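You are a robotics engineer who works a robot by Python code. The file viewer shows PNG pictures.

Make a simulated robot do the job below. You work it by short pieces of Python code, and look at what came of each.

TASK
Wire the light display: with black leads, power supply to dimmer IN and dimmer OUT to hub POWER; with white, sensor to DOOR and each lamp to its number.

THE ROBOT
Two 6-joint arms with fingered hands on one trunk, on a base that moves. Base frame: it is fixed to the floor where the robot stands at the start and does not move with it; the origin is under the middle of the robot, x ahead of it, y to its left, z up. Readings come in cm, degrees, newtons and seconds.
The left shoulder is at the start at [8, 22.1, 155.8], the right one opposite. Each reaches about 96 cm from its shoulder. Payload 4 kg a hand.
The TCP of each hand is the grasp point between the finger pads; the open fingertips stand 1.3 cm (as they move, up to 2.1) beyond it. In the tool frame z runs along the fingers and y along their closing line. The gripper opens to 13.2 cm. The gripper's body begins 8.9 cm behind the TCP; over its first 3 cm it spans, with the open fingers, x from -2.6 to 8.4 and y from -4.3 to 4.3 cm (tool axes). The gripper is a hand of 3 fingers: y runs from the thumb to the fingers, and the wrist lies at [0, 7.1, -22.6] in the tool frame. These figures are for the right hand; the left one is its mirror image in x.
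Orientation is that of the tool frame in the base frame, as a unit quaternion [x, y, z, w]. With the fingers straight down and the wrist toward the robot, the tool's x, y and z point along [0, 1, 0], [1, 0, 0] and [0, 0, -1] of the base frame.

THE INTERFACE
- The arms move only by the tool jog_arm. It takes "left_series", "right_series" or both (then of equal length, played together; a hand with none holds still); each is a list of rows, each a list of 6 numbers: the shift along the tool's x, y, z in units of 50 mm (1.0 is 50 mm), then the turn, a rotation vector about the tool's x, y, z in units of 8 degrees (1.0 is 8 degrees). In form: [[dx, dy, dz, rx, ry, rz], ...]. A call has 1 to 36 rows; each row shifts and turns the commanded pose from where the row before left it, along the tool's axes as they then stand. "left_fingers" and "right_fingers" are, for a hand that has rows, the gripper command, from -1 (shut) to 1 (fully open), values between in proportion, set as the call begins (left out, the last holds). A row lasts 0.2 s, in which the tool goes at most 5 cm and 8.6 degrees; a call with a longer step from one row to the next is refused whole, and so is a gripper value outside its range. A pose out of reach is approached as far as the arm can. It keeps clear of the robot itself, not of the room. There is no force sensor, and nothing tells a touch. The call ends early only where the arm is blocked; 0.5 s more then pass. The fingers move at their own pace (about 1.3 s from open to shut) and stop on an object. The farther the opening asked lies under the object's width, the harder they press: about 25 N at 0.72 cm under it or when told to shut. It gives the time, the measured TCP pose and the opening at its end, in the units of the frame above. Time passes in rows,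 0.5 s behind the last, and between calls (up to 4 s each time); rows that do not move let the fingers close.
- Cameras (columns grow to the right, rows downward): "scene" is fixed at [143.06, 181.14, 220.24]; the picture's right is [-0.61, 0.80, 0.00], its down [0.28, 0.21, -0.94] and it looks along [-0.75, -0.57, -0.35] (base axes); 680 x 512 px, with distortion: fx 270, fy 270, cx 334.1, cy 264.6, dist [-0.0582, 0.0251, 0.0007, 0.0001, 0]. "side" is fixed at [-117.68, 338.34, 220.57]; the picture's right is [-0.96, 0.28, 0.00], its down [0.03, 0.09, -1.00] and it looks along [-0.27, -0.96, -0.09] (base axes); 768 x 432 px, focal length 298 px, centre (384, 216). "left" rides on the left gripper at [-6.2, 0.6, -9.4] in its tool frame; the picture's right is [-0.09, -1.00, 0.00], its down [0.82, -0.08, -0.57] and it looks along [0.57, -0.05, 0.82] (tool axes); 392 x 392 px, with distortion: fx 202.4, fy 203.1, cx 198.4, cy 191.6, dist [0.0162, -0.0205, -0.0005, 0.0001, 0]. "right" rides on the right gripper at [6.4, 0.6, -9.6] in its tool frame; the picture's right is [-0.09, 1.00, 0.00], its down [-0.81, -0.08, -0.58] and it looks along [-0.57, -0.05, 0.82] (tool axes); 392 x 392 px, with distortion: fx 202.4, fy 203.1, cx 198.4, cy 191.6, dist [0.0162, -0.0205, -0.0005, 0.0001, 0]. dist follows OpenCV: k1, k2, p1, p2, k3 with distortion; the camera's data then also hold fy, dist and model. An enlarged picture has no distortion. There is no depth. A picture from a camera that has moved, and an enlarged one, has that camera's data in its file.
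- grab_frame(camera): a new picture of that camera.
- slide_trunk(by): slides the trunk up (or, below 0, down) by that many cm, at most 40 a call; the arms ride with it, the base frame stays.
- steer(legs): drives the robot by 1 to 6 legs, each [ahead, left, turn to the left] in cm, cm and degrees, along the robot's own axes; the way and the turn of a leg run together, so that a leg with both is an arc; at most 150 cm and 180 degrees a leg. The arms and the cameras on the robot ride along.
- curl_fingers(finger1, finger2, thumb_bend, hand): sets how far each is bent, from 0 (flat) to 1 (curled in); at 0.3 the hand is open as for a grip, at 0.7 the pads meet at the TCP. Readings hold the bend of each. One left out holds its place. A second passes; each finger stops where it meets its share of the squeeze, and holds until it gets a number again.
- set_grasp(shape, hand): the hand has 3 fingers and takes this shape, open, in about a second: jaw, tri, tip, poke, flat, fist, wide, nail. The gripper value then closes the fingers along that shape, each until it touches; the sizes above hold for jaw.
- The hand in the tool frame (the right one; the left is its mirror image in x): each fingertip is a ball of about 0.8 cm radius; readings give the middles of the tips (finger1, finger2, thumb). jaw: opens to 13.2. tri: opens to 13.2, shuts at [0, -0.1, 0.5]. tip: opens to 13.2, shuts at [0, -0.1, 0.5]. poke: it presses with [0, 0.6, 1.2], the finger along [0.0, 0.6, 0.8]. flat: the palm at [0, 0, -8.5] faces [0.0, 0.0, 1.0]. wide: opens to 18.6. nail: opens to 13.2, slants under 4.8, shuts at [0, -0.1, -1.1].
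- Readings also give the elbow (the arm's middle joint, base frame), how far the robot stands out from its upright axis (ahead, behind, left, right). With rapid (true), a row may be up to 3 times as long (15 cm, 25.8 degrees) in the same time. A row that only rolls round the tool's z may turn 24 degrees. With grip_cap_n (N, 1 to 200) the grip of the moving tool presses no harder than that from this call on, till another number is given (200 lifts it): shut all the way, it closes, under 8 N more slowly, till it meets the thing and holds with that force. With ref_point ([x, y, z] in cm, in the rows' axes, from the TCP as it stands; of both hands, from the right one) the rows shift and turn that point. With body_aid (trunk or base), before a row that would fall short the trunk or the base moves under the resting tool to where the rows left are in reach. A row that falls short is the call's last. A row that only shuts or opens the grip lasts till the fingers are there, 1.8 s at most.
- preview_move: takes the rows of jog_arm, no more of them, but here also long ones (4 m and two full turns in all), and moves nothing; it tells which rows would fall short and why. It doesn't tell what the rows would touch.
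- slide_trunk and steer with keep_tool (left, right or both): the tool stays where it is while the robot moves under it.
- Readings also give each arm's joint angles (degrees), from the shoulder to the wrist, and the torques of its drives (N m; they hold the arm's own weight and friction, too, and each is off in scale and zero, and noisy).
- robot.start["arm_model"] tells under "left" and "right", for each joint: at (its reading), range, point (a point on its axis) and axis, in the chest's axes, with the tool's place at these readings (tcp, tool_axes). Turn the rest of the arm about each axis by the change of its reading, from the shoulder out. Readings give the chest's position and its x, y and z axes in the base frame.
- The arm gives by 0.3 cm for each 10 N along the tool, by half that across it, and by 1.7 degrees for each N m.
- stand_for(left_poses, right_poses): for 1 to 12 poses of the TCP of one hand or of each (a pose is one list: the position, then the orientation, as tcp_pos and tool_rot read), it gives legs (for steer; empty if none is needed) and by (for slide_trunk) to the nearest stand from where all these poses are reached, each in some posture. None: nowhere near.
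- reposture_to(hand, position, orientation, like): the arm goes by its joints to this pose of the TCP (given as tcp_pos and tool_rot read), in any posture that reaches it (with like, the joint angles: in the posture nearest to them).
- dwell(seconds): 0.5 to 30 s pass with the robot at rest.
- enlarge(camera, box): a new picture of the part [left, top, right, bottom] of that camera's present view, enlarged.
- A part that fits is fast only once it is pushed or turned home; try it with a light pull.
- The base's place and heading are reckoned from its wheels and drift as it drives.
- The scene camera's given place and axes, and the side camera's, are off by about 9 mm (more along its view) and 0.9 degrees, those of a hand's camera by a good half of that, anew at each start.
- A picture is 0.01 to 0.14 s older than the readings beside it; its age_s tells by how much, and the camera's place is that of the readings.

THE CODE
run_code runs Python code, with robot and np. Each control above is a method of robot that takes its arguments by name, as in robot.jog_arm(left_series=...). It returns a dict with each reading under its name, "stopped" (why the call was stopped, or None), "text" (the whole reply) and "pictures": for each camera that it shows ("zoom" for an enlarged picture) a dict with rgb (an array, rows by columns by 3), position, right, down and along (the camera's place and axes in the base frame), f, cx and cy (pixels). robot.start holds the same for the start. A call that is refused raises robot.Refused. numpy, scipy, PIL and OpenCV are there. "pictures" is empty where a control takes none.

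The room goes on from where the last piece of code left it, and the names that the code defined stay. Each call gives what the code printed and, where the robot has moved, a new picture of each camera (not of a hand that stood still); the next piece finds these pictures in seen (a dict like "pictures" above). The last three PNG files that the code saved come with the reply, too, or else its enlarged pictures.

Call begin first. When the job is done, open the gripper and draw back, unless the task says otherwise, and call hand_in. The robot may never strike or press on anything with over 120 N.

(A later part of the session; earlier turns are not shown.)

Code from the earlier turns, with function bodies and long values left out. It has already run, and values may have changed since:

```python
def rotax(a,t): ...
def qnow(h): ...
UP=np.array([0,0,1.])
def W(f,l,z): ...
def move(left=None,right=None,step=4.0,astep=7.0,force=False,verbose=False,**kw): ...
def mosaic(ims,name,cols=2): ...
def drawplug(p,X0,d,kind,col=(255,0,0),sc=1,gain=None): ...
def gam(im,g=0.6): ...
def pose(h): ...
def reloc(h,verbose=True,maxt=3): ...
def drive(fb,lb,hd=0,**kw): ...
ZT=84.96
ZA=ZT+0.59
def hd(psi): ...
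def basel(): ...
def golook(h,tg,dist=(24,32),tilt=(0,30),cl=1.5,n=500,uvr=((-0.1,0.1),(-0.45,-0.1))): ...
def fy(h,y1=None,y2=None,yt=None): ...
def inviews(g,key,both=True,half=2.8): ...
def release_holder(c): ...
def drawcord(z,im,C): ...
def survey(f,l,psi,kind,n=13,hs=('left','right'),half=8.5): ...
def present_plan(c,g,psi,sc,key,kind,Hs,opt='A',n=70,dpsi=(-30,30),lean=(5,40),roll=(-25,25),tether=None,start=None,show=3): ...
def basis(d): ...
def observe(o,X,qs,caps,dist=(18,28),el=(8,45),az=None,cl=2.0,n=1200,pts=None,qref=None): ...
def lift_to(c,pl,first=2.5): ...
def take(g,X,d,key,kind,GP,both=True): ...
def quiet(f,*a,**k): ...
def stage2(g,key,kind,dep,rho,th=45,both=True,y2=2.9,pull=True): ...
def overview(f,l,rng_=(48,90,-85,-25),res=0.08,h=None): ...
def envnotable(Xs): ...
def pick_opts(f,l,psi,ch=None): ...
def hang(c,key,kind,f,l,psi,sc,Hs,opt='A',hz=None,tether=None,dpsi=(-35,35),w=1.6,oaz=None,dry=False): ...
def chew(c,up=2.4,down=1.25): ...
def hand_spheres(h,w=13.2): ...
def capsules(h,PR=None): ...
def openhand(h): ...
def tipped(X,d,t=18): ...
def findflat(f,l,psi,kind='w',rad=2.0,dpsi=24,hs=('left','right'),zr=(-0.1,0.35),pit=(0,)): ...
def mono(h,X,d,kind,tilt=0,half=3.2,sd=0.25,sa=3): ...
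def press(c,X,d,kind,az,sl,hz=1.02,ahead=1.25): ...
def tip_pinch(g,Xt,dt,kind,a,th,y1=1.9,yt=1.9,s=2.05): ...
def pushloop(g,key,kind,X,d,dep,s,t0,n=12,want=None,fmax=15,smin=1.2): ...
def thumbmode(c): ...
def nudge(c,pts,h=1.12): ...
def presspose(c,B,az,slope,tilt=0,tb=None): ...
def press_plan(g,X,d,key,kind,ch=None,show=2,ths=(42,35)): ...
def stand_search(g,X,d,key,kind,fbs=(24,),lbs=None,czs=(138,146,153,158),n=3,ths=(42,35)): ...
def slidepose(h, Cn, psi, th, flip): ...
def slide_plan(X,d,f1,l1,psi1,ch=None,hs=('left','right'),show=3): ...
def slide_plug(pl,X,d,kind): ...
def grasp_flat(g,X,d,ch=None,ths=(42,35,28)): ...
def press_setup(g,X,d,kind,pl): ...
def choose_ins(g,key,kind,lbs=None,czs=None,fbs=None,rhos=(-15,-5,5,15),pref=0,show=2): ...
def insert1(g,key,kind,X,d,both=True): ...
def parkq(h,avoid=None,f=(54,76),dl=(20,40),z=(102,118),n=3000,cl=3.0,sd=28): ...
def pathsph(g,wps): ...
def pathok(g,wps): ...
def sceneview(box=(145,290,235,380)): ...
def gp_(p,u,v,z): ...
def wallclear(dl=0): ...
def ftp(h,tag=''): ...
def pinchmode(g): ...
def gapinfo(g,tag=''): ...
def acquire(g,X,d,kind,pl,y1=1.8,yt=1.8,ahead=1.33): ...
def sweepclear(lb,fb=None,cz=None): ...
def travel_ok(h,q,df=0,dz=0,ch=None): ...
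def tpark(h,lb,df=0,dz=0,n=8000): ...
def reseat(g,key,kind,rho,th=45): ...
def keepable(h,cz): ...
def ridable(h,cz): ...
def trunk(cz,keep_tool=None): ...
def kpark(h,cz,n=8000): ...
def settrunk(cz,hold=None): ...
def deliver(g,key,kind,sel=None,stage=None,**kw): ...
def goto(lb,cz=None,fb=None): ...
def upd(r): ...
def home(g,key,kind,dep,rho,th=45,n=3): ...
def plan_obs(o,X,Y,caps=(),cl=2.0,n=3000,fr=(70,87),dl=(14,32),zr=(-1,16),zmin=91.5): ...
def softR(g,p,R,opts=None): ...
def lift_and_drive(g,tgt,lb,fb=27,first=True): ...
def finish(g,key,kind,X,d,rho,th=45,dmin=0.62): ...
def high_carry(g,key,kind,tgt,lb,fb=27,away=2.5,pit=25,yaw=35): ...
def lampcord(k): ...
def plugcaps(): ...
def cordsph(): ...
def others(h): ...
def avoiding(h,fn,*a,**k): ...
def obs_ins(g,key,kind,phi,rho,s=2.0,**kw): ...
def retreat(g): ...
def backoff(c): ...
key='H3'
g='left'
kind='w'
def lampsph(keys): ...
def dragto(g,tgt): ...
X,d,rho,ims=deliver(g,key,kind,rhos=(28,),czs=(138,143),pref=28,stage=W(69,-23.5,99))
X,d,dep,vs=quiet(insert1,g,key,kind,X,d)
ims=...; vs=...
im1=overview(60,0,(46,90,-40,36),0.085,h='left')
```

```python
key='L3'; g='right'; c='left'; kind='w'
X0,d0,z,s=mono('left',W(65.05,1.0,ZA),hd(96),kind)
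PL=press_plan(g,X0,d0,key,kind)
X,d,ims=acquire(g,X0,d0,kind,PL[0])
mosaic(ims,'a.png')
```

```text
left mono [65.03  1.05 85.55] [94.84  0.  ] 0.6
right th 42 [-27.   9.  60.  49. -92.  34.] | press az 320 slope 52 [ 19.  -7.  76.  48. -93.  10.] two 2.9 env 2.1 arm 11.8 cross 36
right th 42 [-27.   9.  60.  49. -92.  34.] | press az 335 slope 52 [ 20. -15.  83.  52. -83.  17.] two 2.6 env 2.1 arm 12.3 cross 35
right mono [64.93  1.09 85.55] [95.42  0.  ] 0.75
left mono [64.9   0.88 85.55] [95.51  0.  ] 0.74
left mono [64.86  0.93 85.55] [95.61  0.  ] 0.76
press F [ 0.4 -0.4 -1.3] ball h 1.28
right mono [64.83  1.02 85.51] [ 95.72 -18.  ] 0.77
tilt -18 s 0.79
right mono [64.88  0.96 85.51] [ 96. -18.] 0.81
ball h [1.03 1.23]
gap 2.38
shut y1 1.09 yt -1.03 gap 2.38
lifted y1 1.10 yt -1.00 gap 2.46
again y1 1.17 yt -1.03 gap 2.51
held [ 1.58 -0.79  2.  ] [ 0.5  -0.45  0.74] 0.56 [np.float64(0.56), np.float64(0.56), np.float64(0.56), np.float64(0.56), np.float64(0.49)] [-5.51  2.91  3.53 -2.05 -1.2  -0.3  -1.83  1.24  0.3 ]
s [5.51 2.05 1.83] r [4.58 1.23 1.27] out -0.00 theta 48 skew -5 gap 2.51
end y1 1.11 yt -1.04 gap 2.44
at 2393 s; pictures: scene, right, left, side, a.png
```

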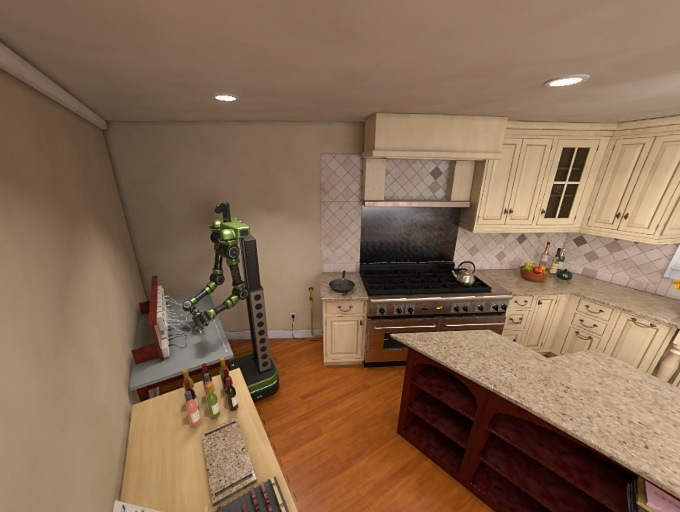

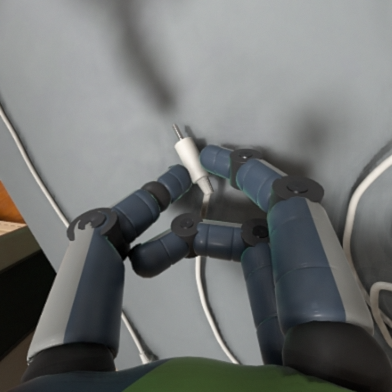

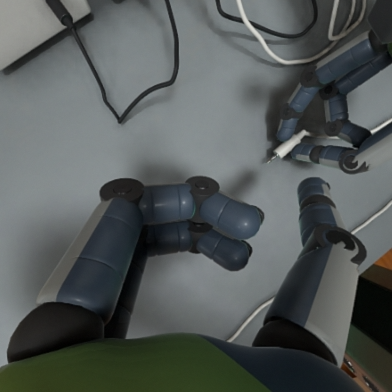

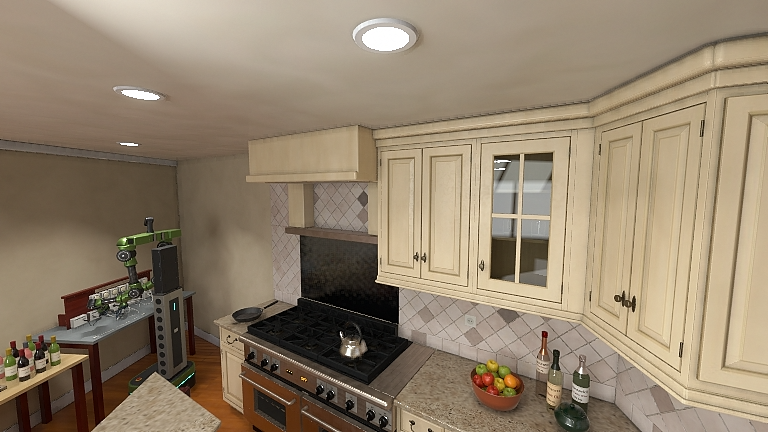

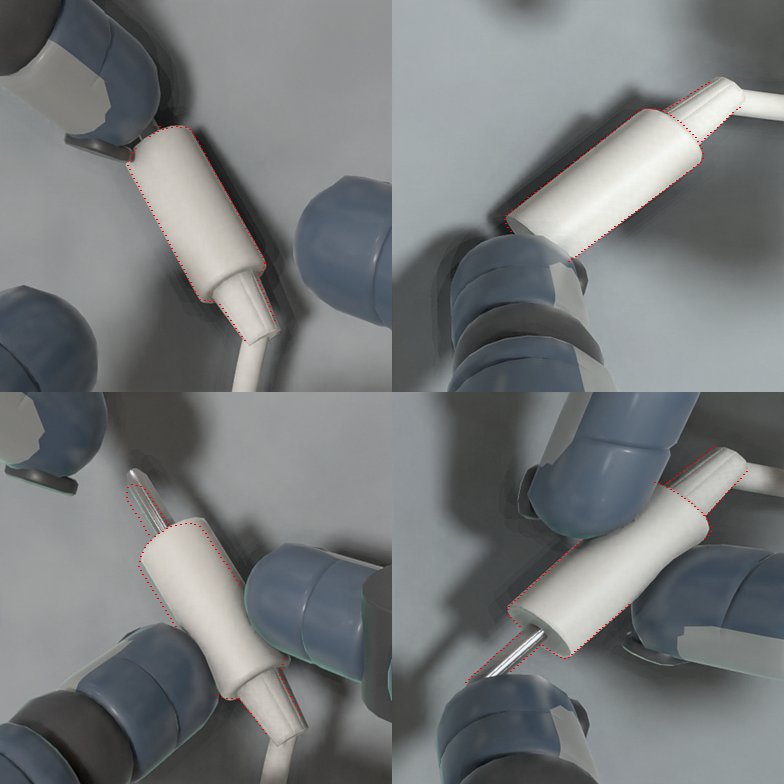

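```python
high_carry(g,key,kind,W(68,-12,106),-27,away=0)
X,d,rho,ims=deliver(g,key,kind,rhos=(-15,-5,5),czs=(148,152,156),pref=-5,stage=W(73,-37,105)); gapinfo(g)
mosaic(ims,'a.png')
```

```text
clearup goal not clear [  24.34  -14.2   112.79   52.4  -117.18   29.93] env 2.9 two 5.1
 y1 1.00 yt -0.89 gap 2.25
{'left': 5.1, 'right': 6.6} True
stand (array([ 27.1 , -27.75, 157.81]), np.float64(-0.7469291111725431))
 y1 1.00 yt -0.89 gap 2.25
reloc poor right 0
True
ins fb 27 lb -28 cz 148 rho -5 [-15.  -8. 109.  20. -32. 109.] plugs 3.9 env 5.0
ins fb 27 lb -28 cz 152 rho -15 [-18.  -7. 101.   8. -28. 112.] plugs 2.8 env 5.1
reloc True
obs 402 [array([ 82., -19., 103.]), array([ 81., -12., 104.])]
held [ 1.48 -0.87  1.9 ] [ 0.56 -0.57  0.6 ] 0.63 [np.float64(0.63), np.float64(0.63), np.float64(0.63)] [-4.59  2.85  4.48 -1.92 -1.13  0.03 -1.71  1.03  0.61]
s [4.59 1.92 1.71] r [5.31 1.13 1.2 ] out 0.32 theta 39 skew -5 gap 2.25
tip [-2.46 0.33 0.23] ang [5.3 9.1] s 0.61 lm [2, 3] slip [ 0.01 0. -0.03] t 2412.7 tip [-1.13 0.06 0. ] ang [0.1 0.2] s 0.60 lm [3, 3] slip [ 0.01 -0. -0.01] t 2414.1 tip [-0.4 0.03 0.04] ang [-0.3 0.1] s 0.57 lm [2, 3] slip [-0.02 -0. 0.02] t 2414.8 tip [-0.26 0.03 -0. ] ang [0.1 0.2] s 0.55 lm [2, 3] slip [ 0.02 0.01 -0.03] t 2415.5
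 y1 1.00 yt -0.89 gap 2.25
at 2416 s; pictures: scene, right, left, side, a.png
```

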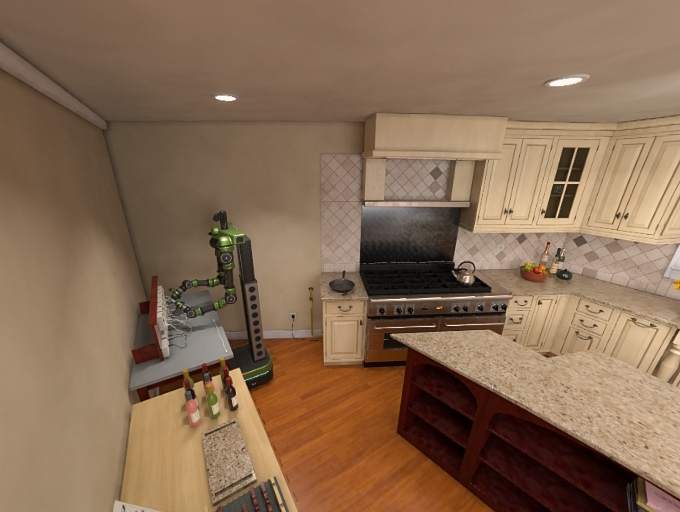

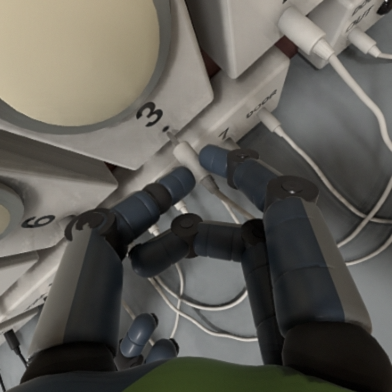

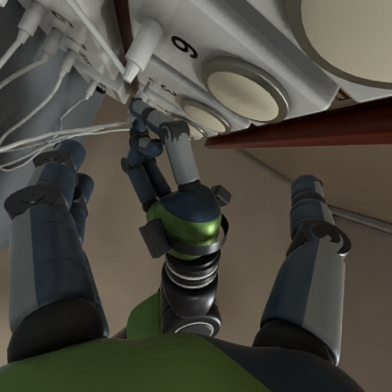

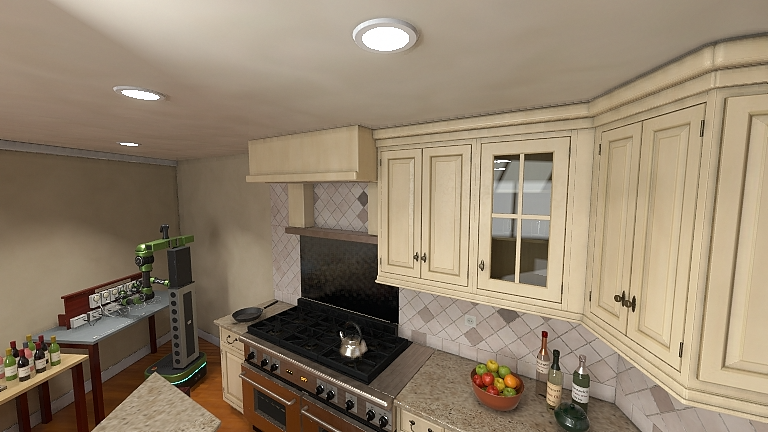

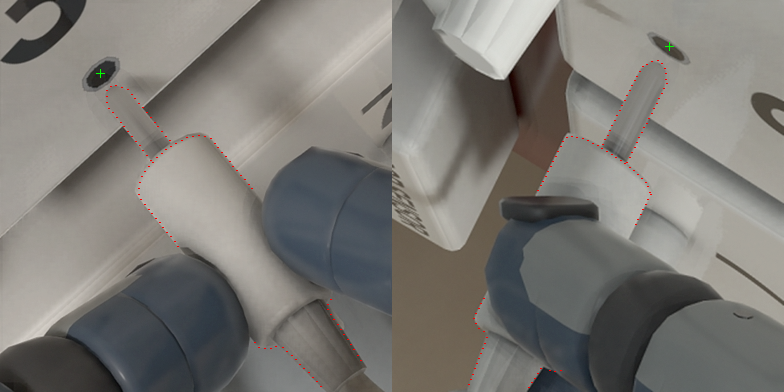

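```python
mosaic([gam(i,0.8) for i in quiet(finish,g,key,kind,X,d,rho)],'a.png')
```

```text
0.21(0.5,-0.7) F 0 s 1.84 0.36(0.4,0.0) F 3 s 1.84 0.66(1.7,0.6) F 3 s 1.80 0.79(1.2,-0.4) F 5 s 1.83 0.86(1.1,-0.6) F 7 s 1.73 0.87(-0.2,0.2) 0.89(-0.1,0.5) 0.88(1.0,1.0) F [ 0.2 -0.6 1.2] 0.93(0.3,0.5) F [ 5.8 -0.4 1.5] 1.38(-2.2,-0.4) F [ 9.7 0.6 -0.3] pull 1.38(0.7,1.1) F [-1.6 0.2 0.7] 1.40(-1.1,2.3) F [5.3 1.1 1.1] 1.45(2.1,0.8) F [ 7.5 -3.1 -2. ] 1.45(2.2,0.8) F [14.9 -0.6 -1.4] 1.45(2.2,0.6) F [13.5 -1.3 -0.7] 1.45(2.0,0.5) F [14.5 1.2 -1.6] 1.44(1.3,0.4) F [15.2 2.3 -1.5] 1.37(-2.2,-1.9) F [ 7.8 4.9 -0.8] 1.38(-1.1,1.0) 1.40(-0.8,0.9) DONE ['H2', 'H3', 'H4', 'H5', 'H6', 'H7', 'HD', 'HP', 'IN', 'L2', 'L3', 'L4', 'L5', 'L6', 'L7', 'OUT', 'PS', 'SE']
at 2438 s; pictures: scene, right, side, a.png
```

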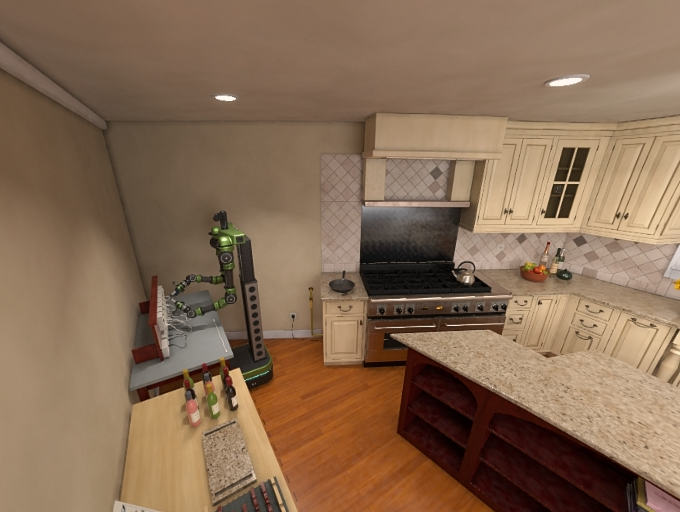

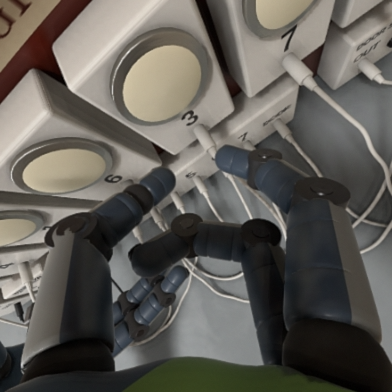

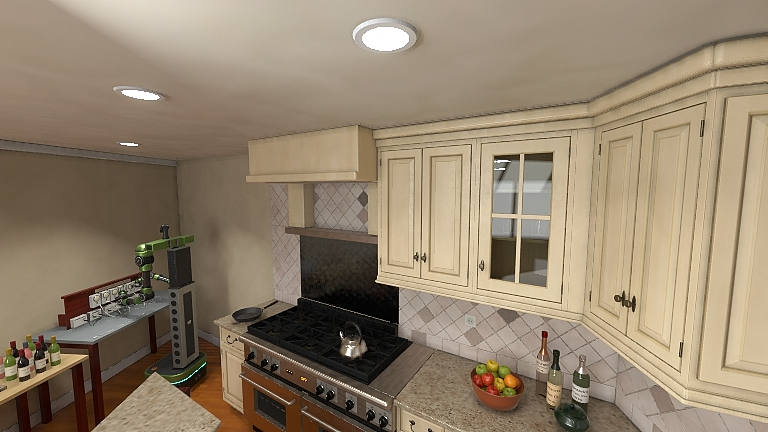

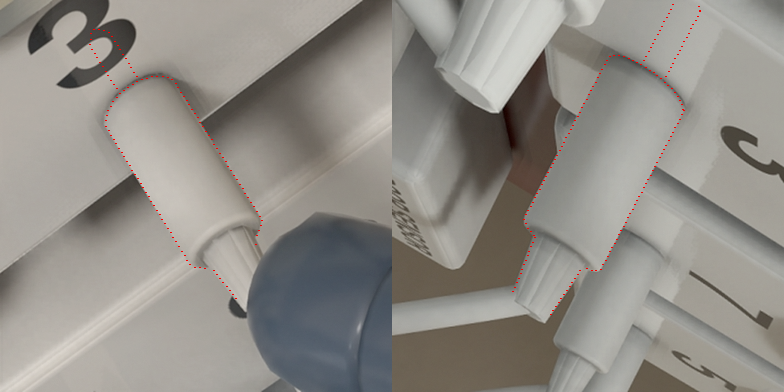

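```python
ims=[gam(i,0.8) for i in quiet(reseat,g,key,kind,rho)]
retreat(g); goto(basel(),158)
key='H1'; g='left'; c='right'; kind='w'
X0=W(52.2,-18.3,ZA); d0=hd(-90)
out=stand_search(g,X0,d0,key,kind,fbs=(21,24,27),lbs=(-22,-16,-10),czs=(156,158),n=5)
mosaic(ims,'a.png')
```

```text
1.40(-0.7,1.0) 1.38(-0.4,0.9) 1.37(-0.9,0.0) F [-0.1 0.2 1.3] 1.38(0.0,0.3) F [10.2 -2.1 -0.4] 1.39(-0.6,0.6) F [ 7.1 -1.3 0.8] 1.43(-0.7,-0.1) 1.43(0.1,-0.1) DONE ['H2', 'H3', 'H4', 'H5', 'H6', 'H7', 'HD', 'HP', 'IN', 'L2', 'L3', 'L4', 'L5', 'L6', 'L7', 'OUT', 'PS', 'SE']
left grasp stands 18 with press 18
 14.4 (27, -16, 158) th 42 [-23. -17.  87.  50. -91.  36.] | az 45 sl 52 [  5. -23.  88.  51. -86.  11.] two 2.9 env 2.1 arm 11.8 cross 37
 14.1 (27, -16, 156) th 42 [-23. -18.  91.  50. -93.  38.] | az 45 sl 52 [  5. -25.  93.  51. -88.  14.] two 2.9 env 2.1 arm 11.8 cross 37
 13.7 (24, -16, 158) th 42 [-20. -13.  83.  49. -93.  35.] | az 45 sl 52 [  4. -19.  85.  51. -86.  13.] two 2.9 env 2.1 arm 11.8 cross 37
 13.5 (27, -22, 158) th 42 [  -8.  -19.   88.   44. -101.   26.] | az 60 sl 52 [-13. -15.  83.  52. -85.  15.] two 3.1 env 2.1 arm 11.0 cross 36
 13.5 (24, -16, 156) th 42 [-20. -14.  88.  49. -96.  37.] | az 45 sl 52 [  4. -21.  90.  51. -88.  15.] two 2.9 env 2.1 arm 11.8 cross 37
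at 2453 s; pictures: scene, right, left, side, a.png
```

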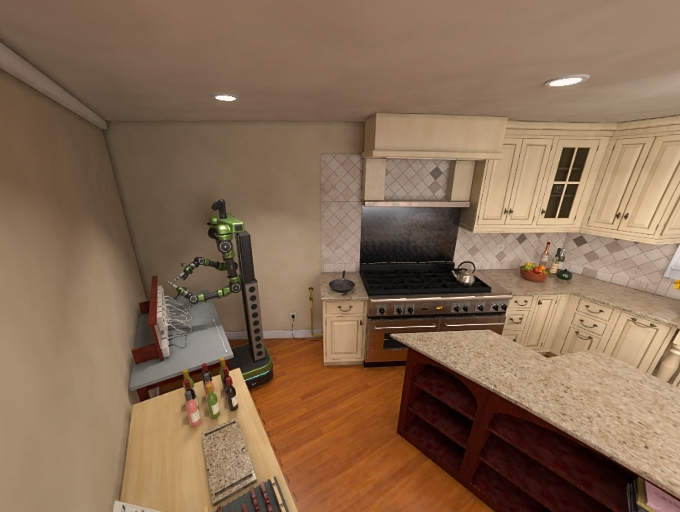

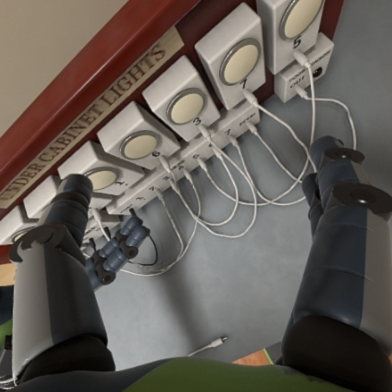

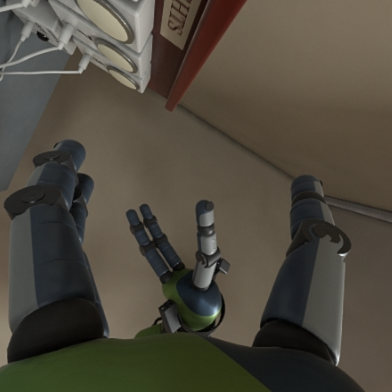

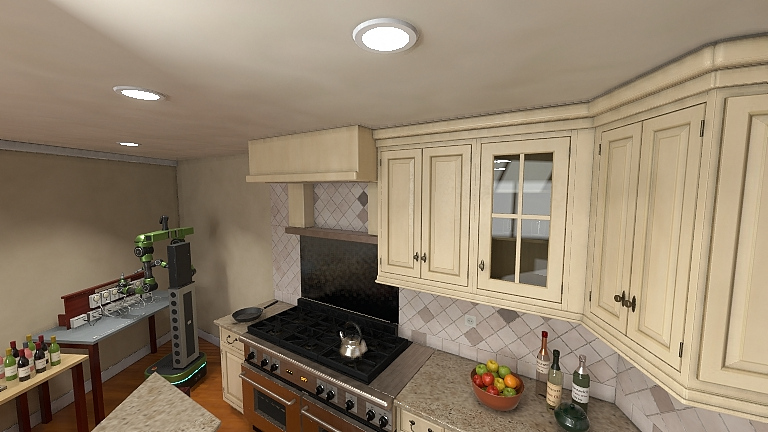

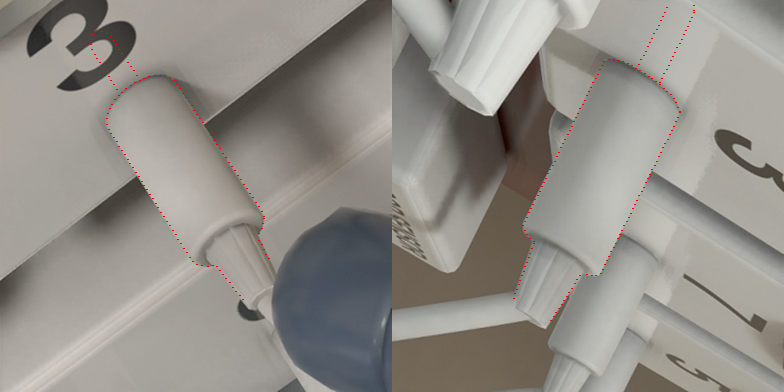

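```python
goto(-16,158,26)
golook('right',W(52.2,-19,ZT),dist=(26,32),tilt=(5,35))
X0,d0,z,s=mono('right',X0,d0,kind)
PL=press_plan(g,X0,d0,key,kind)
X,d,ims=acquire(g,X0,d0,kind,PL[0])
mosaic(ims,'a.png')
```

```text
stand (array([ 26.06, -16.07, 157.8 ]), np.float64(-0.7483461522365826))
right mono [ 52.1  -17.7   85.55] [-88.2   0. ] 0.75
left th 42 [-21. -16.  87.  50. -91.  36.] | press az 47 slope 52 [  3. -21.  87.  51. -87.  12.] two 2.9 env 2.1 arm 11.8 cross 37
left th 42 [-21. -16.  87.  50. -91.  36.] | press az 47 slope 40 [ 12. -21.  81.  56. -88.  -6.] two 2.9 env 1.4 arm 13.9 cross 39
left mono [ 52.21 -17.81  85.55] [-88.37   0.  ] 0.81
right mono [ 52.27 -17.73  85.55] [-88.64   0.  ] 0.76
right mono [ 52.16 -17.71  85.55] [-88.69   0.  ] 0.77
press F [-0.1 -0.2 -0.8] ball h 1.32
left mono [ 52.05 -17.7   85.51] [-88.52 -18.  ] 0.78
tilt -18 s 0.77
left mono [ 52.13 -17.67  85.51] [-88.06 -18.  ] 0.78
ball h [1.01 1.24]
gap 2.52
shut y1 1.31 yt -0.89 gap 2.52
lifted y1 1.42 yt -0.82 gap 2.59
again y1 1.12 yt -1.15 gap 2.58
held [-2.05 -1.03  1.63] [-0.61 -0.51  0.61] 0.58 [np.float64(0.57), np.float64(0.55), np.float64(0.55), np.float64(0.55), np.float64(0.55)] [-5.05 -2.95  3.7  -2.2   1.09 -0.51 -1.97 -1.41  0.11]
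s [5.05 2.2  1.97] r [4.73 1.2  1.41] out -0.24 theta 38 skew -5 gap 2.58
end y1 1.33 yt -0.87 gap 2.49
at 2489 s; pictures: scene, right, left, side, a.png
```

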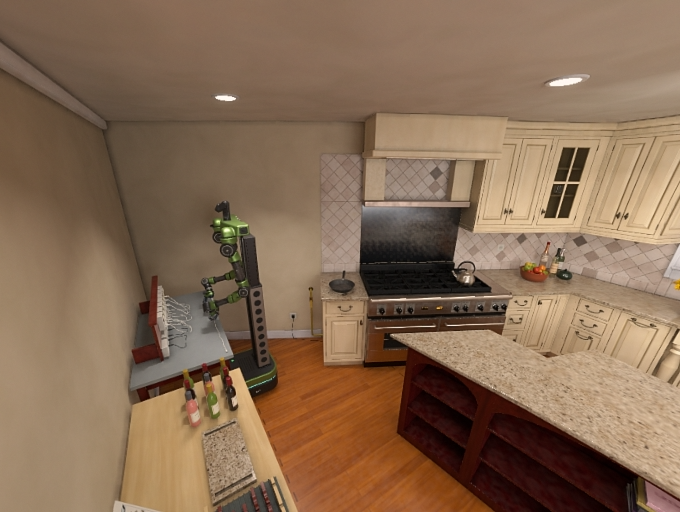

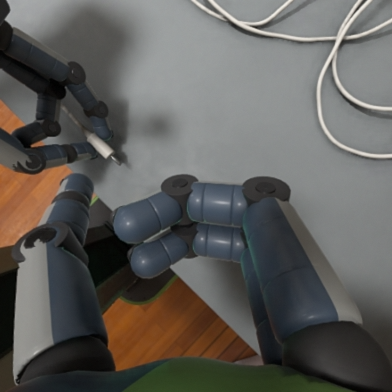

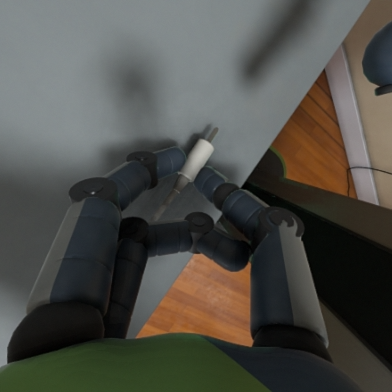

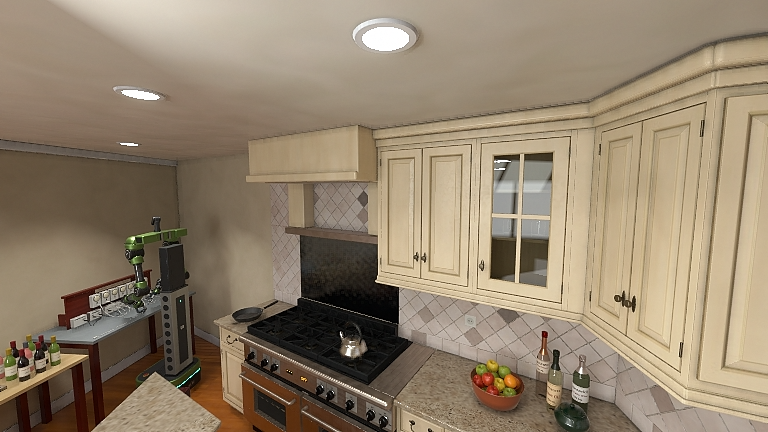

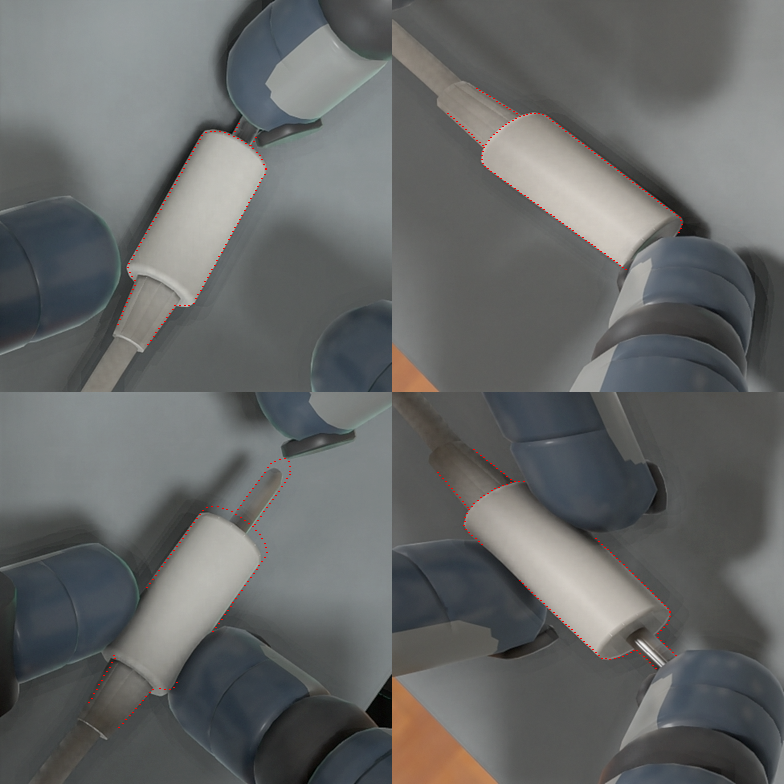

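```python
dragto(g,W(63,-33,96))
P,R=pose(g); R2=rotax(UP,np.radians(15))@R; move(**{g:[(P+1*UP,R2)]},step=2,astep=5)
if not travel_ok(c,qnow(c),1) or sweepclear(-32,27)[c]<2.5: avoiding(c,tpark,c,-32,1)
sw=sweepclear(-32,27); print(sw,wallclear(-16)); assert min(sw.values())>2
drive(27,-32,0); gapinfo(g); print(reloc(c,verbose=False) or reloc(g,verbose=False))
CI=choose_ins(g,key,kind,rhos=(-10,-7,-4,0),czs=(133,138,143),pref=-5,show=4)
mosaic([sceneview()],'a.png')
```

```text
path 3.318670550817334
 y1 1.33 yt -0.87 gap 2.49
{'left': 3.0, 'right': 2.9} 42.7646298692934
stand (array([ 26.99, -32.19, 157.68]), np.float64(-0.8410325863861469))
 y1 1.33 yt -0.87 gap 2.49
reloc poor right 1
reloc poor left 0
False
ins fb 27 lb -32 cz 143 rho 0 [ -8.  -6. 102.  30. -36. 108.] plugs 0.8 env 3.2
ins fb 27 lb -32 cz 138 rho 0 [ -8.  -6. 110.  25. -44. 114.] plugs 0.8 env 3.2
ins fb 27 lb -32 cz 143 rho -4 [-10.  -6. 102.  24. -37. 111.] plugs 0.5 env 3.2
ins fb 27 lb -32 cz 138 rho -4 [-10.  -5. 110.  20. -44. 116.] plugs 0.5 env 3.2
at 2499 s; pictures: scene, right, left, side, a.png
```

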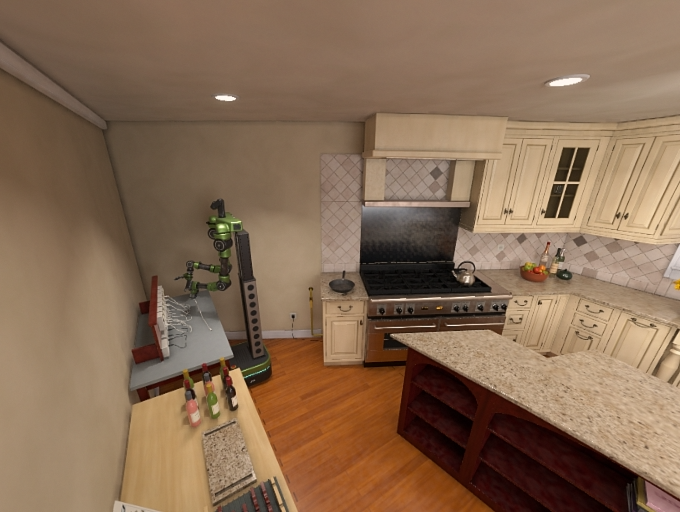

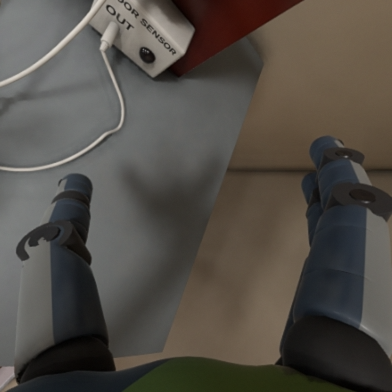

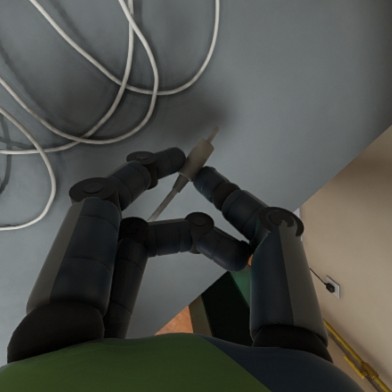

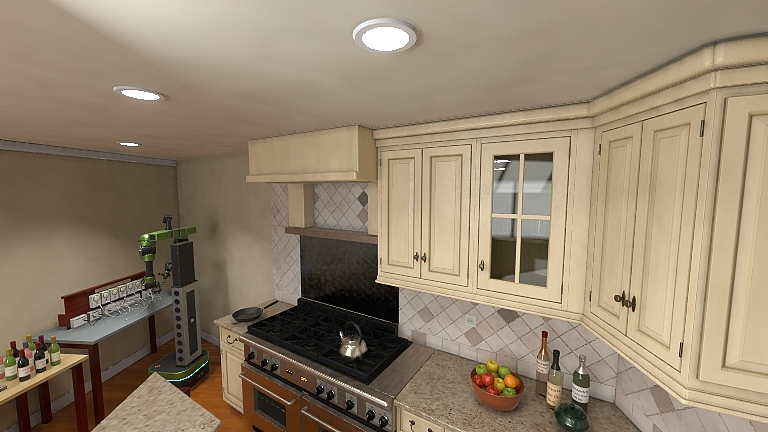

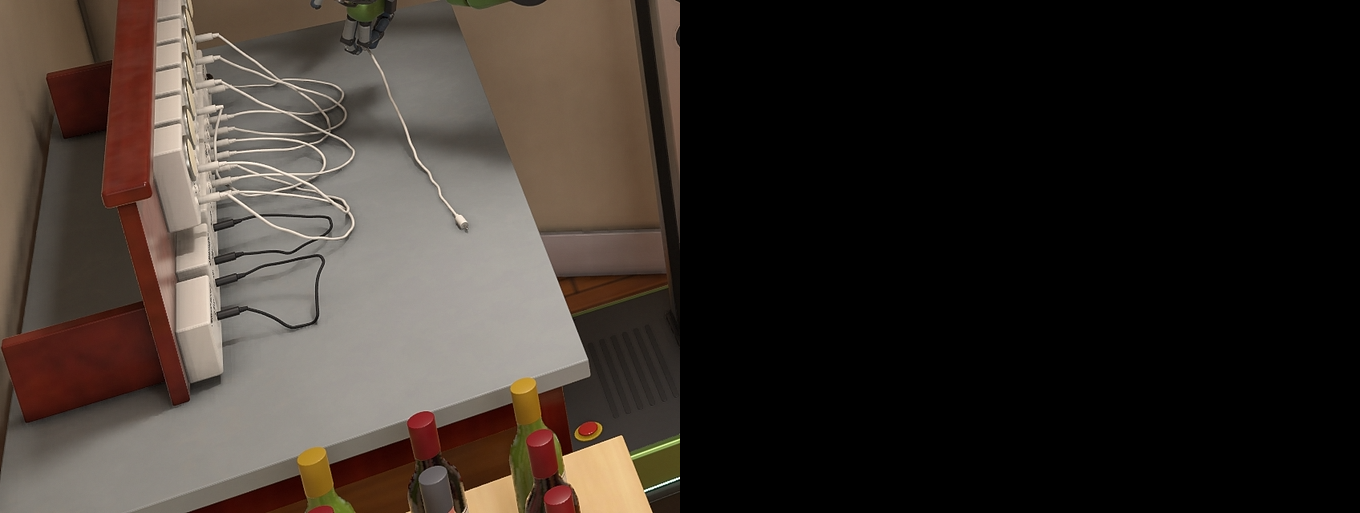

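```python
X,d,rho,ims=deliver(g,key,kind,sel=CI,stage=W(71,-21,99)); gapinfo(g)
mosaic(ims,'a.png'); mosaic([sceneview()],'b.png')
```

```text
reloc True
obs 8 [array([ 75., -50., 101.]), array([ 73., -42., 103.])]
held [-2.   -0.72  1.7 ] [-0.66 -0.47  0.59] 0.54 [np.float64(0.54), np.float64(0.54), np.float64(0.54)] [-4.98 -3.02  3.9  -2.1   1.19 -0.28 -2.   -1.31  0.17]
s [4.98 2.1  2.  ] r [4.94 1.22 1.32] out -0.07 theta 36 skew -2 gap 2.54
tip [-2.52 0.22 -0.21] ang [3.2 2.1] s 0.53 lm [3, 6] slip [-0. -0. 0.] t 2515.8 tip [-1.04 0.12 0.03] ang [0.2 0.3] s 0.55 lm [3, 6] slip [-0.01 0. -0.01] t 2516.8 tip [-0.37 -0.01 -0.1 ] ang [-0.1 -0.3] s 0.54 lm [3, 5] slip [-0.01 -0.01 0.01] t 2517.4 tip [-0.33 0.02 0.08] ang [ 0. -0.3] s 0.53 lm [3, 5] slip [-0. 0. -0.] t 2517.9 tip [-0.22 -0.01 0.09] ang [-0.1 -0.3] s 0.52 lm [3, 5] slip [0.01 0. 0.02] t 2518.3 tip [-0.13 -0.02 0.04] ang [-0.4 -0.2] s 0.53 lm [3, 5] slip [-0. -0.01 -0.01] t 2518.7
 y1 1.33 yt -0.90 gap 2.54
at 2519 s; pictures: scene, right, left, side, a.png, b.png
```

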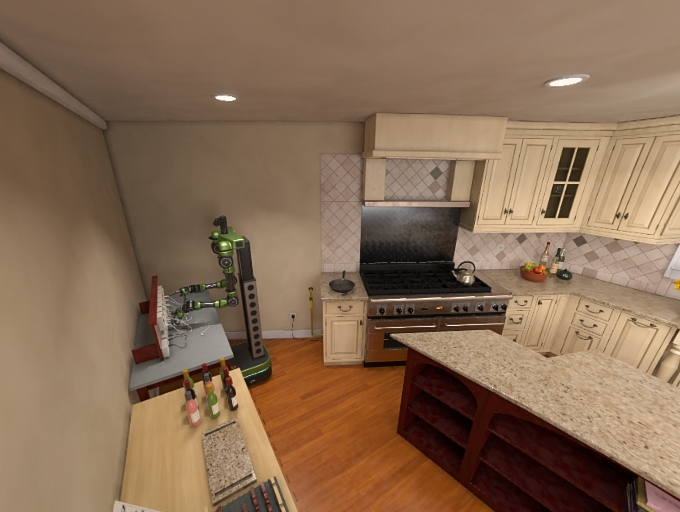

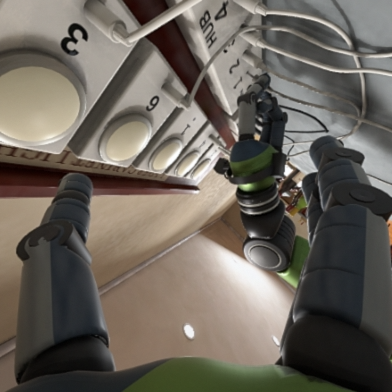

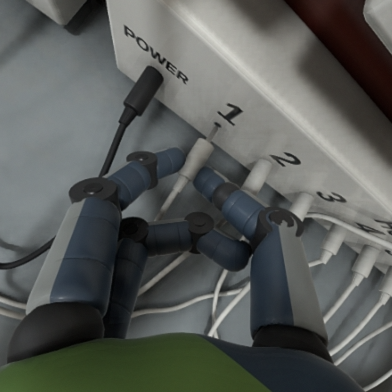

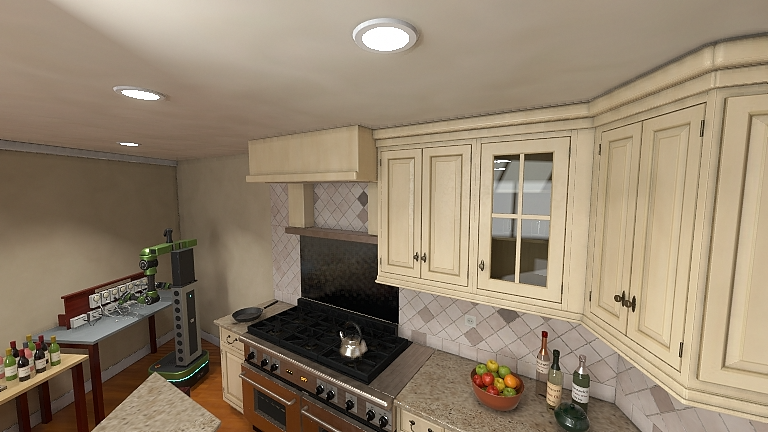

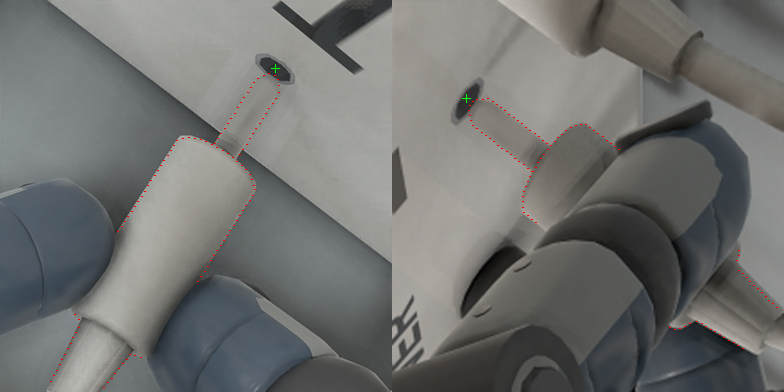

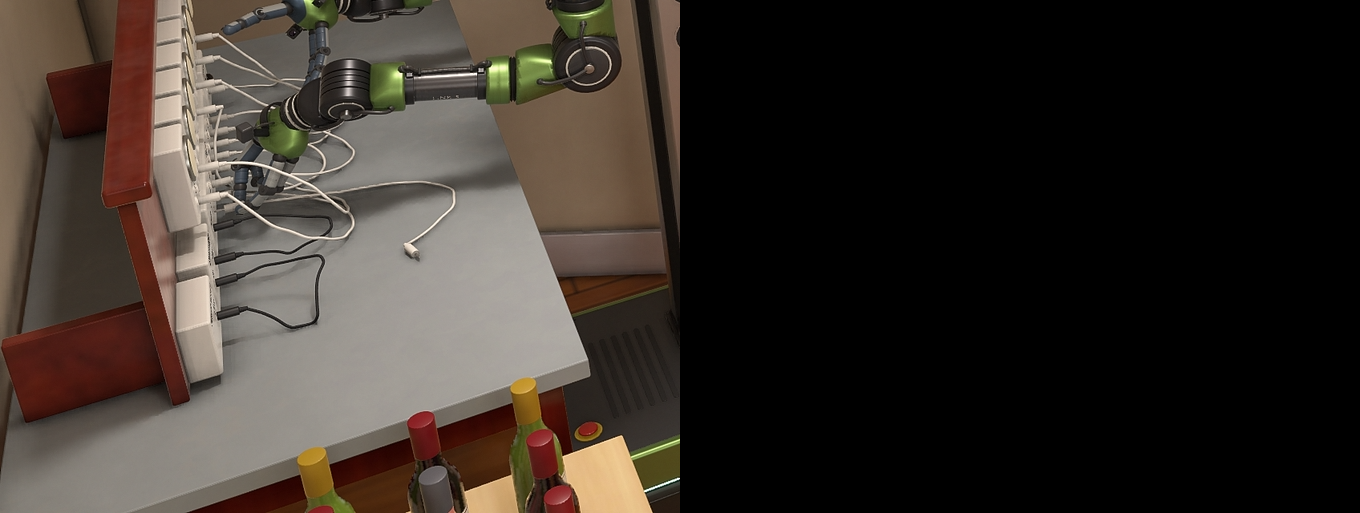

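```python
mosaic([gam(i,0.8) for i in quiet(finish,g,key,kind,X,d,rho)],'a.png')
```

```text
0.15(-0.8,1.4) F -0 s 2.08 0.33(0.3,1.3) F 3 s 2.04 0.48(-0.6,1.0) F 5 s 2.01 0.78(-0.4,0.4) F 6 s 1.99 0.88(0.5,1.6) F -0 s 1.54 0.87(1.3,0.7) 0.88(1.3,0.9) 0.88(0.1,0.7) F [ 2.9 0. -1.5] 0.88(-1.4,1.1) F [ 7.9 -0.7 -2.2] 0.96(0.7,0.5) F [13.4 -0.7 -1.9] 1.40(1.8,0.8) F [14.8 -1.1 -2.9] pull 1.39(1.6,-0.5) F [-4.1 -0.1 0.5] 1.40(-0.2,1.3) F [ 6.9 -0. -1.1] 1.41(-0.4,2.1) F [14.3 0.2 -3.9] 1.42(-0.3,2.1) F [14.3 0.5 -3.1] 1.41(0.3,0.2) F [14. -1. -1.2] 1.41(0.3,-0.2) F [ 6.6 0.1 -0.3] 1.40(-0.2,0.1) 1.39(0.1,-0.1) DONE ['H1', 'H2', 'H3', 'H4', 'H5', 'H6', 'H7', 'HD', 'HP', 'IN', 'L2', 'L3', 'L4', 'L5', 'L6', 'L7', 'OUT', 'PS', 'SE']
at 2537 s; pictures: scene, left, side, a.png
```

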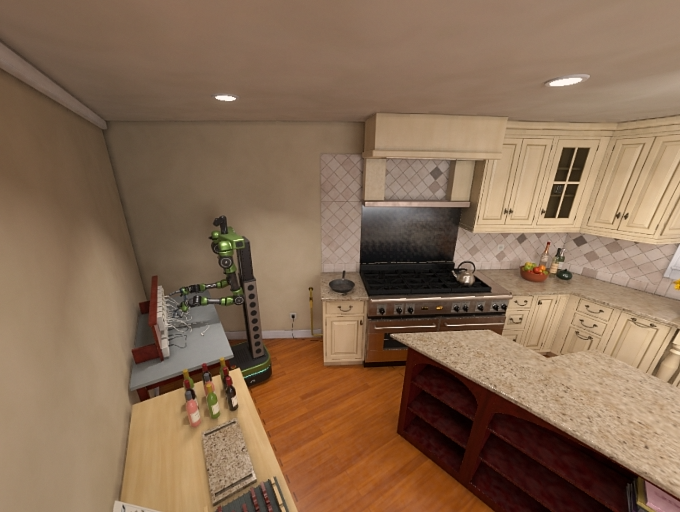

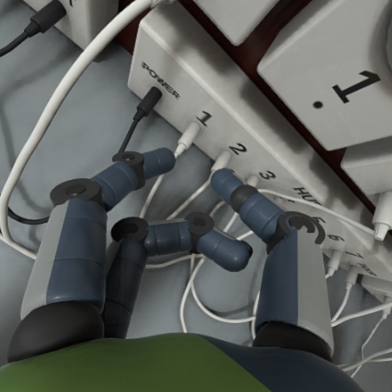

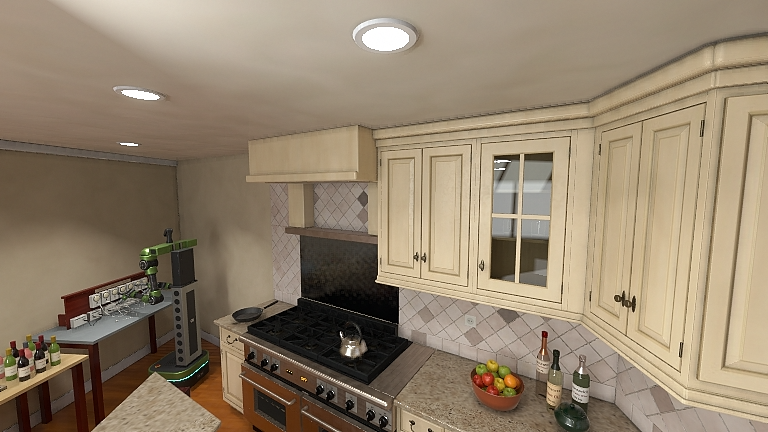

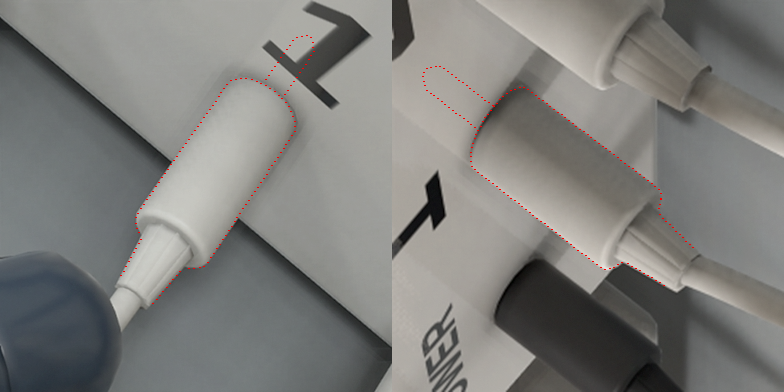

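```python
retreat(g); goto(-9,158,27)
im1=overview(62,2,(46,90,-36,36),0.085,h='left'); mosaic([im1],'a.png')
```

```text
stand (array([ 26.84,  -8.65, 157.79]), np.float64(-1.1422753538226644))
reloc poor right 1
at 2548 s; pictures: scene, right, left, side, a.png
```

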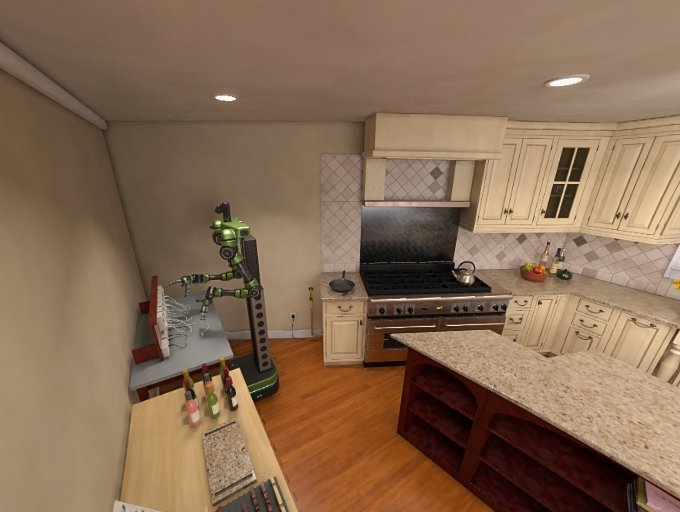

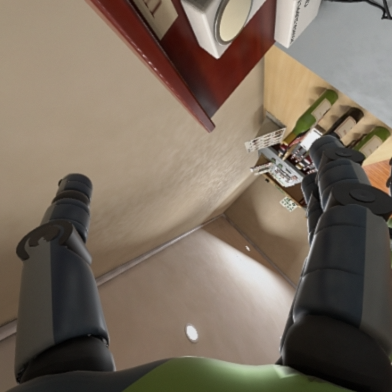

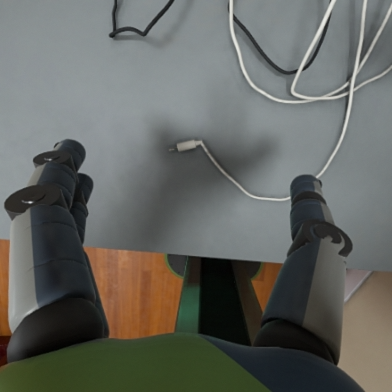

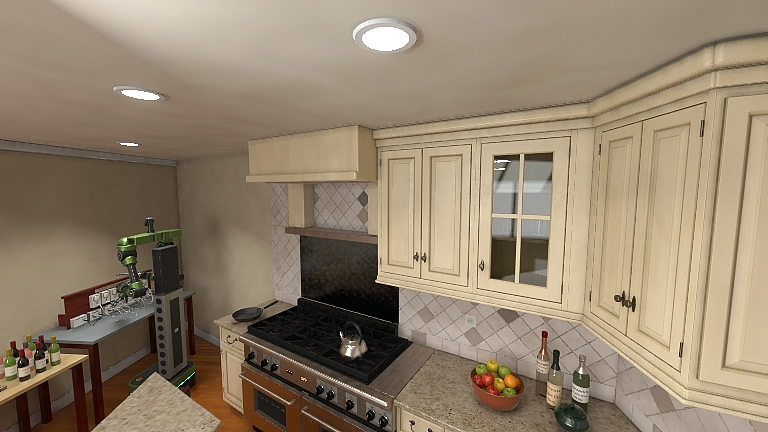

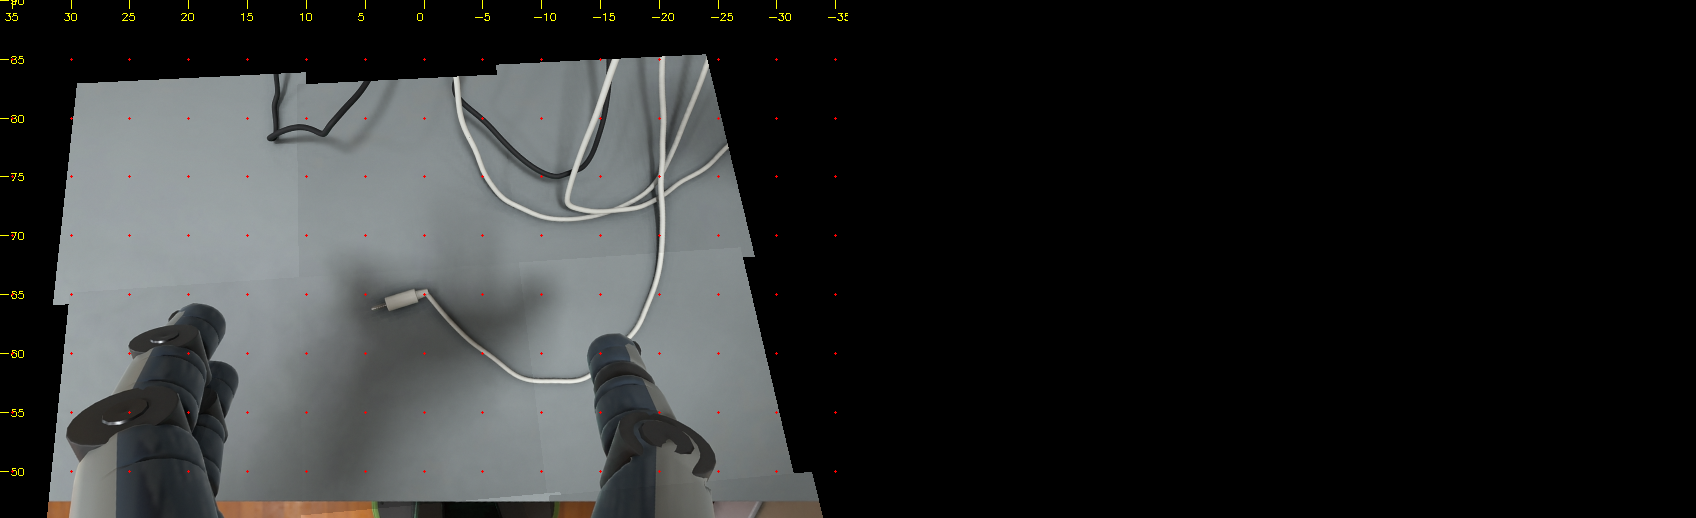

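```python
key='L1'; g='right'; c='left'; kind='w'
X0,d0,z,s=mono('left',W(64.2,3.2,ZA),hd(107),kind)
PL=press_plan(g,X0,d0,key,kind)
X,d,ims=acquire(g,X0,d0,kind,PL[0])
mosaic(ims,'a.png')
```

```text
left mono [64.14  3.09 85.55] [107.37   0.  ] 0.77
right th 42 [-30.  17.  49.  45. -97.  25.] | press az 332 slope 52 [ 26. -13.  81.  50. -89.  13.] two 2.9 env 2.1 arm 11.8 cross 34
right th 42 [-30.  17.  49.  45. -97.  25.] | press az 332 slope 40 [ 32. -13.  75.  56. -89.  -4.] two 2.9 env 1.4 arm 13.9 cross 35
right mono [64.26  3.08 85.55] [107.1   0. ] 0.73
left mono [64.25  2.96 85.55] [107.23   0.  ] 0.72
left mono [64.22  2.87 85.55] [107.02   0.  ] 0.74
press F [ 1.5 -0.5 -3.1] ball h 1.17
right mono [64.33  3.26 85.51] [106.56 -18.  ] 0.75
tilt -25 s 0.72
right mono [64.47  3.37 85.51] [112.25 -17.98] 0.77
ball h [0.94 1.17]
gap 2.23
shut y1 0.70 yt -1.15 gap 2.23
lifted y1 0.34 yt -0.59 gap 1.49
again y1 0.76 yt -0.94 gap 2.10
held [ 0.88 -1.43  2.77] [ 0.25 -0.44  0.86] 0.44 [np.float64(0.38), np.float64(0.38), np.float64(0.38), np.float64(0.37), np.float64(0.37)] [-6.4   2.13  3.28 -2.86 -1.36 -0.33 -2.51  0.55  0.47]
s [6.4  2.86 2.51] r [3.92 1.4  0.73] out 0.22 theta 63 skew -10 gap 2.10
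end y1 0.76 yt -0.94 gap 2.10
at 2576 s; pictures: scene, right, left, side, a.png
```

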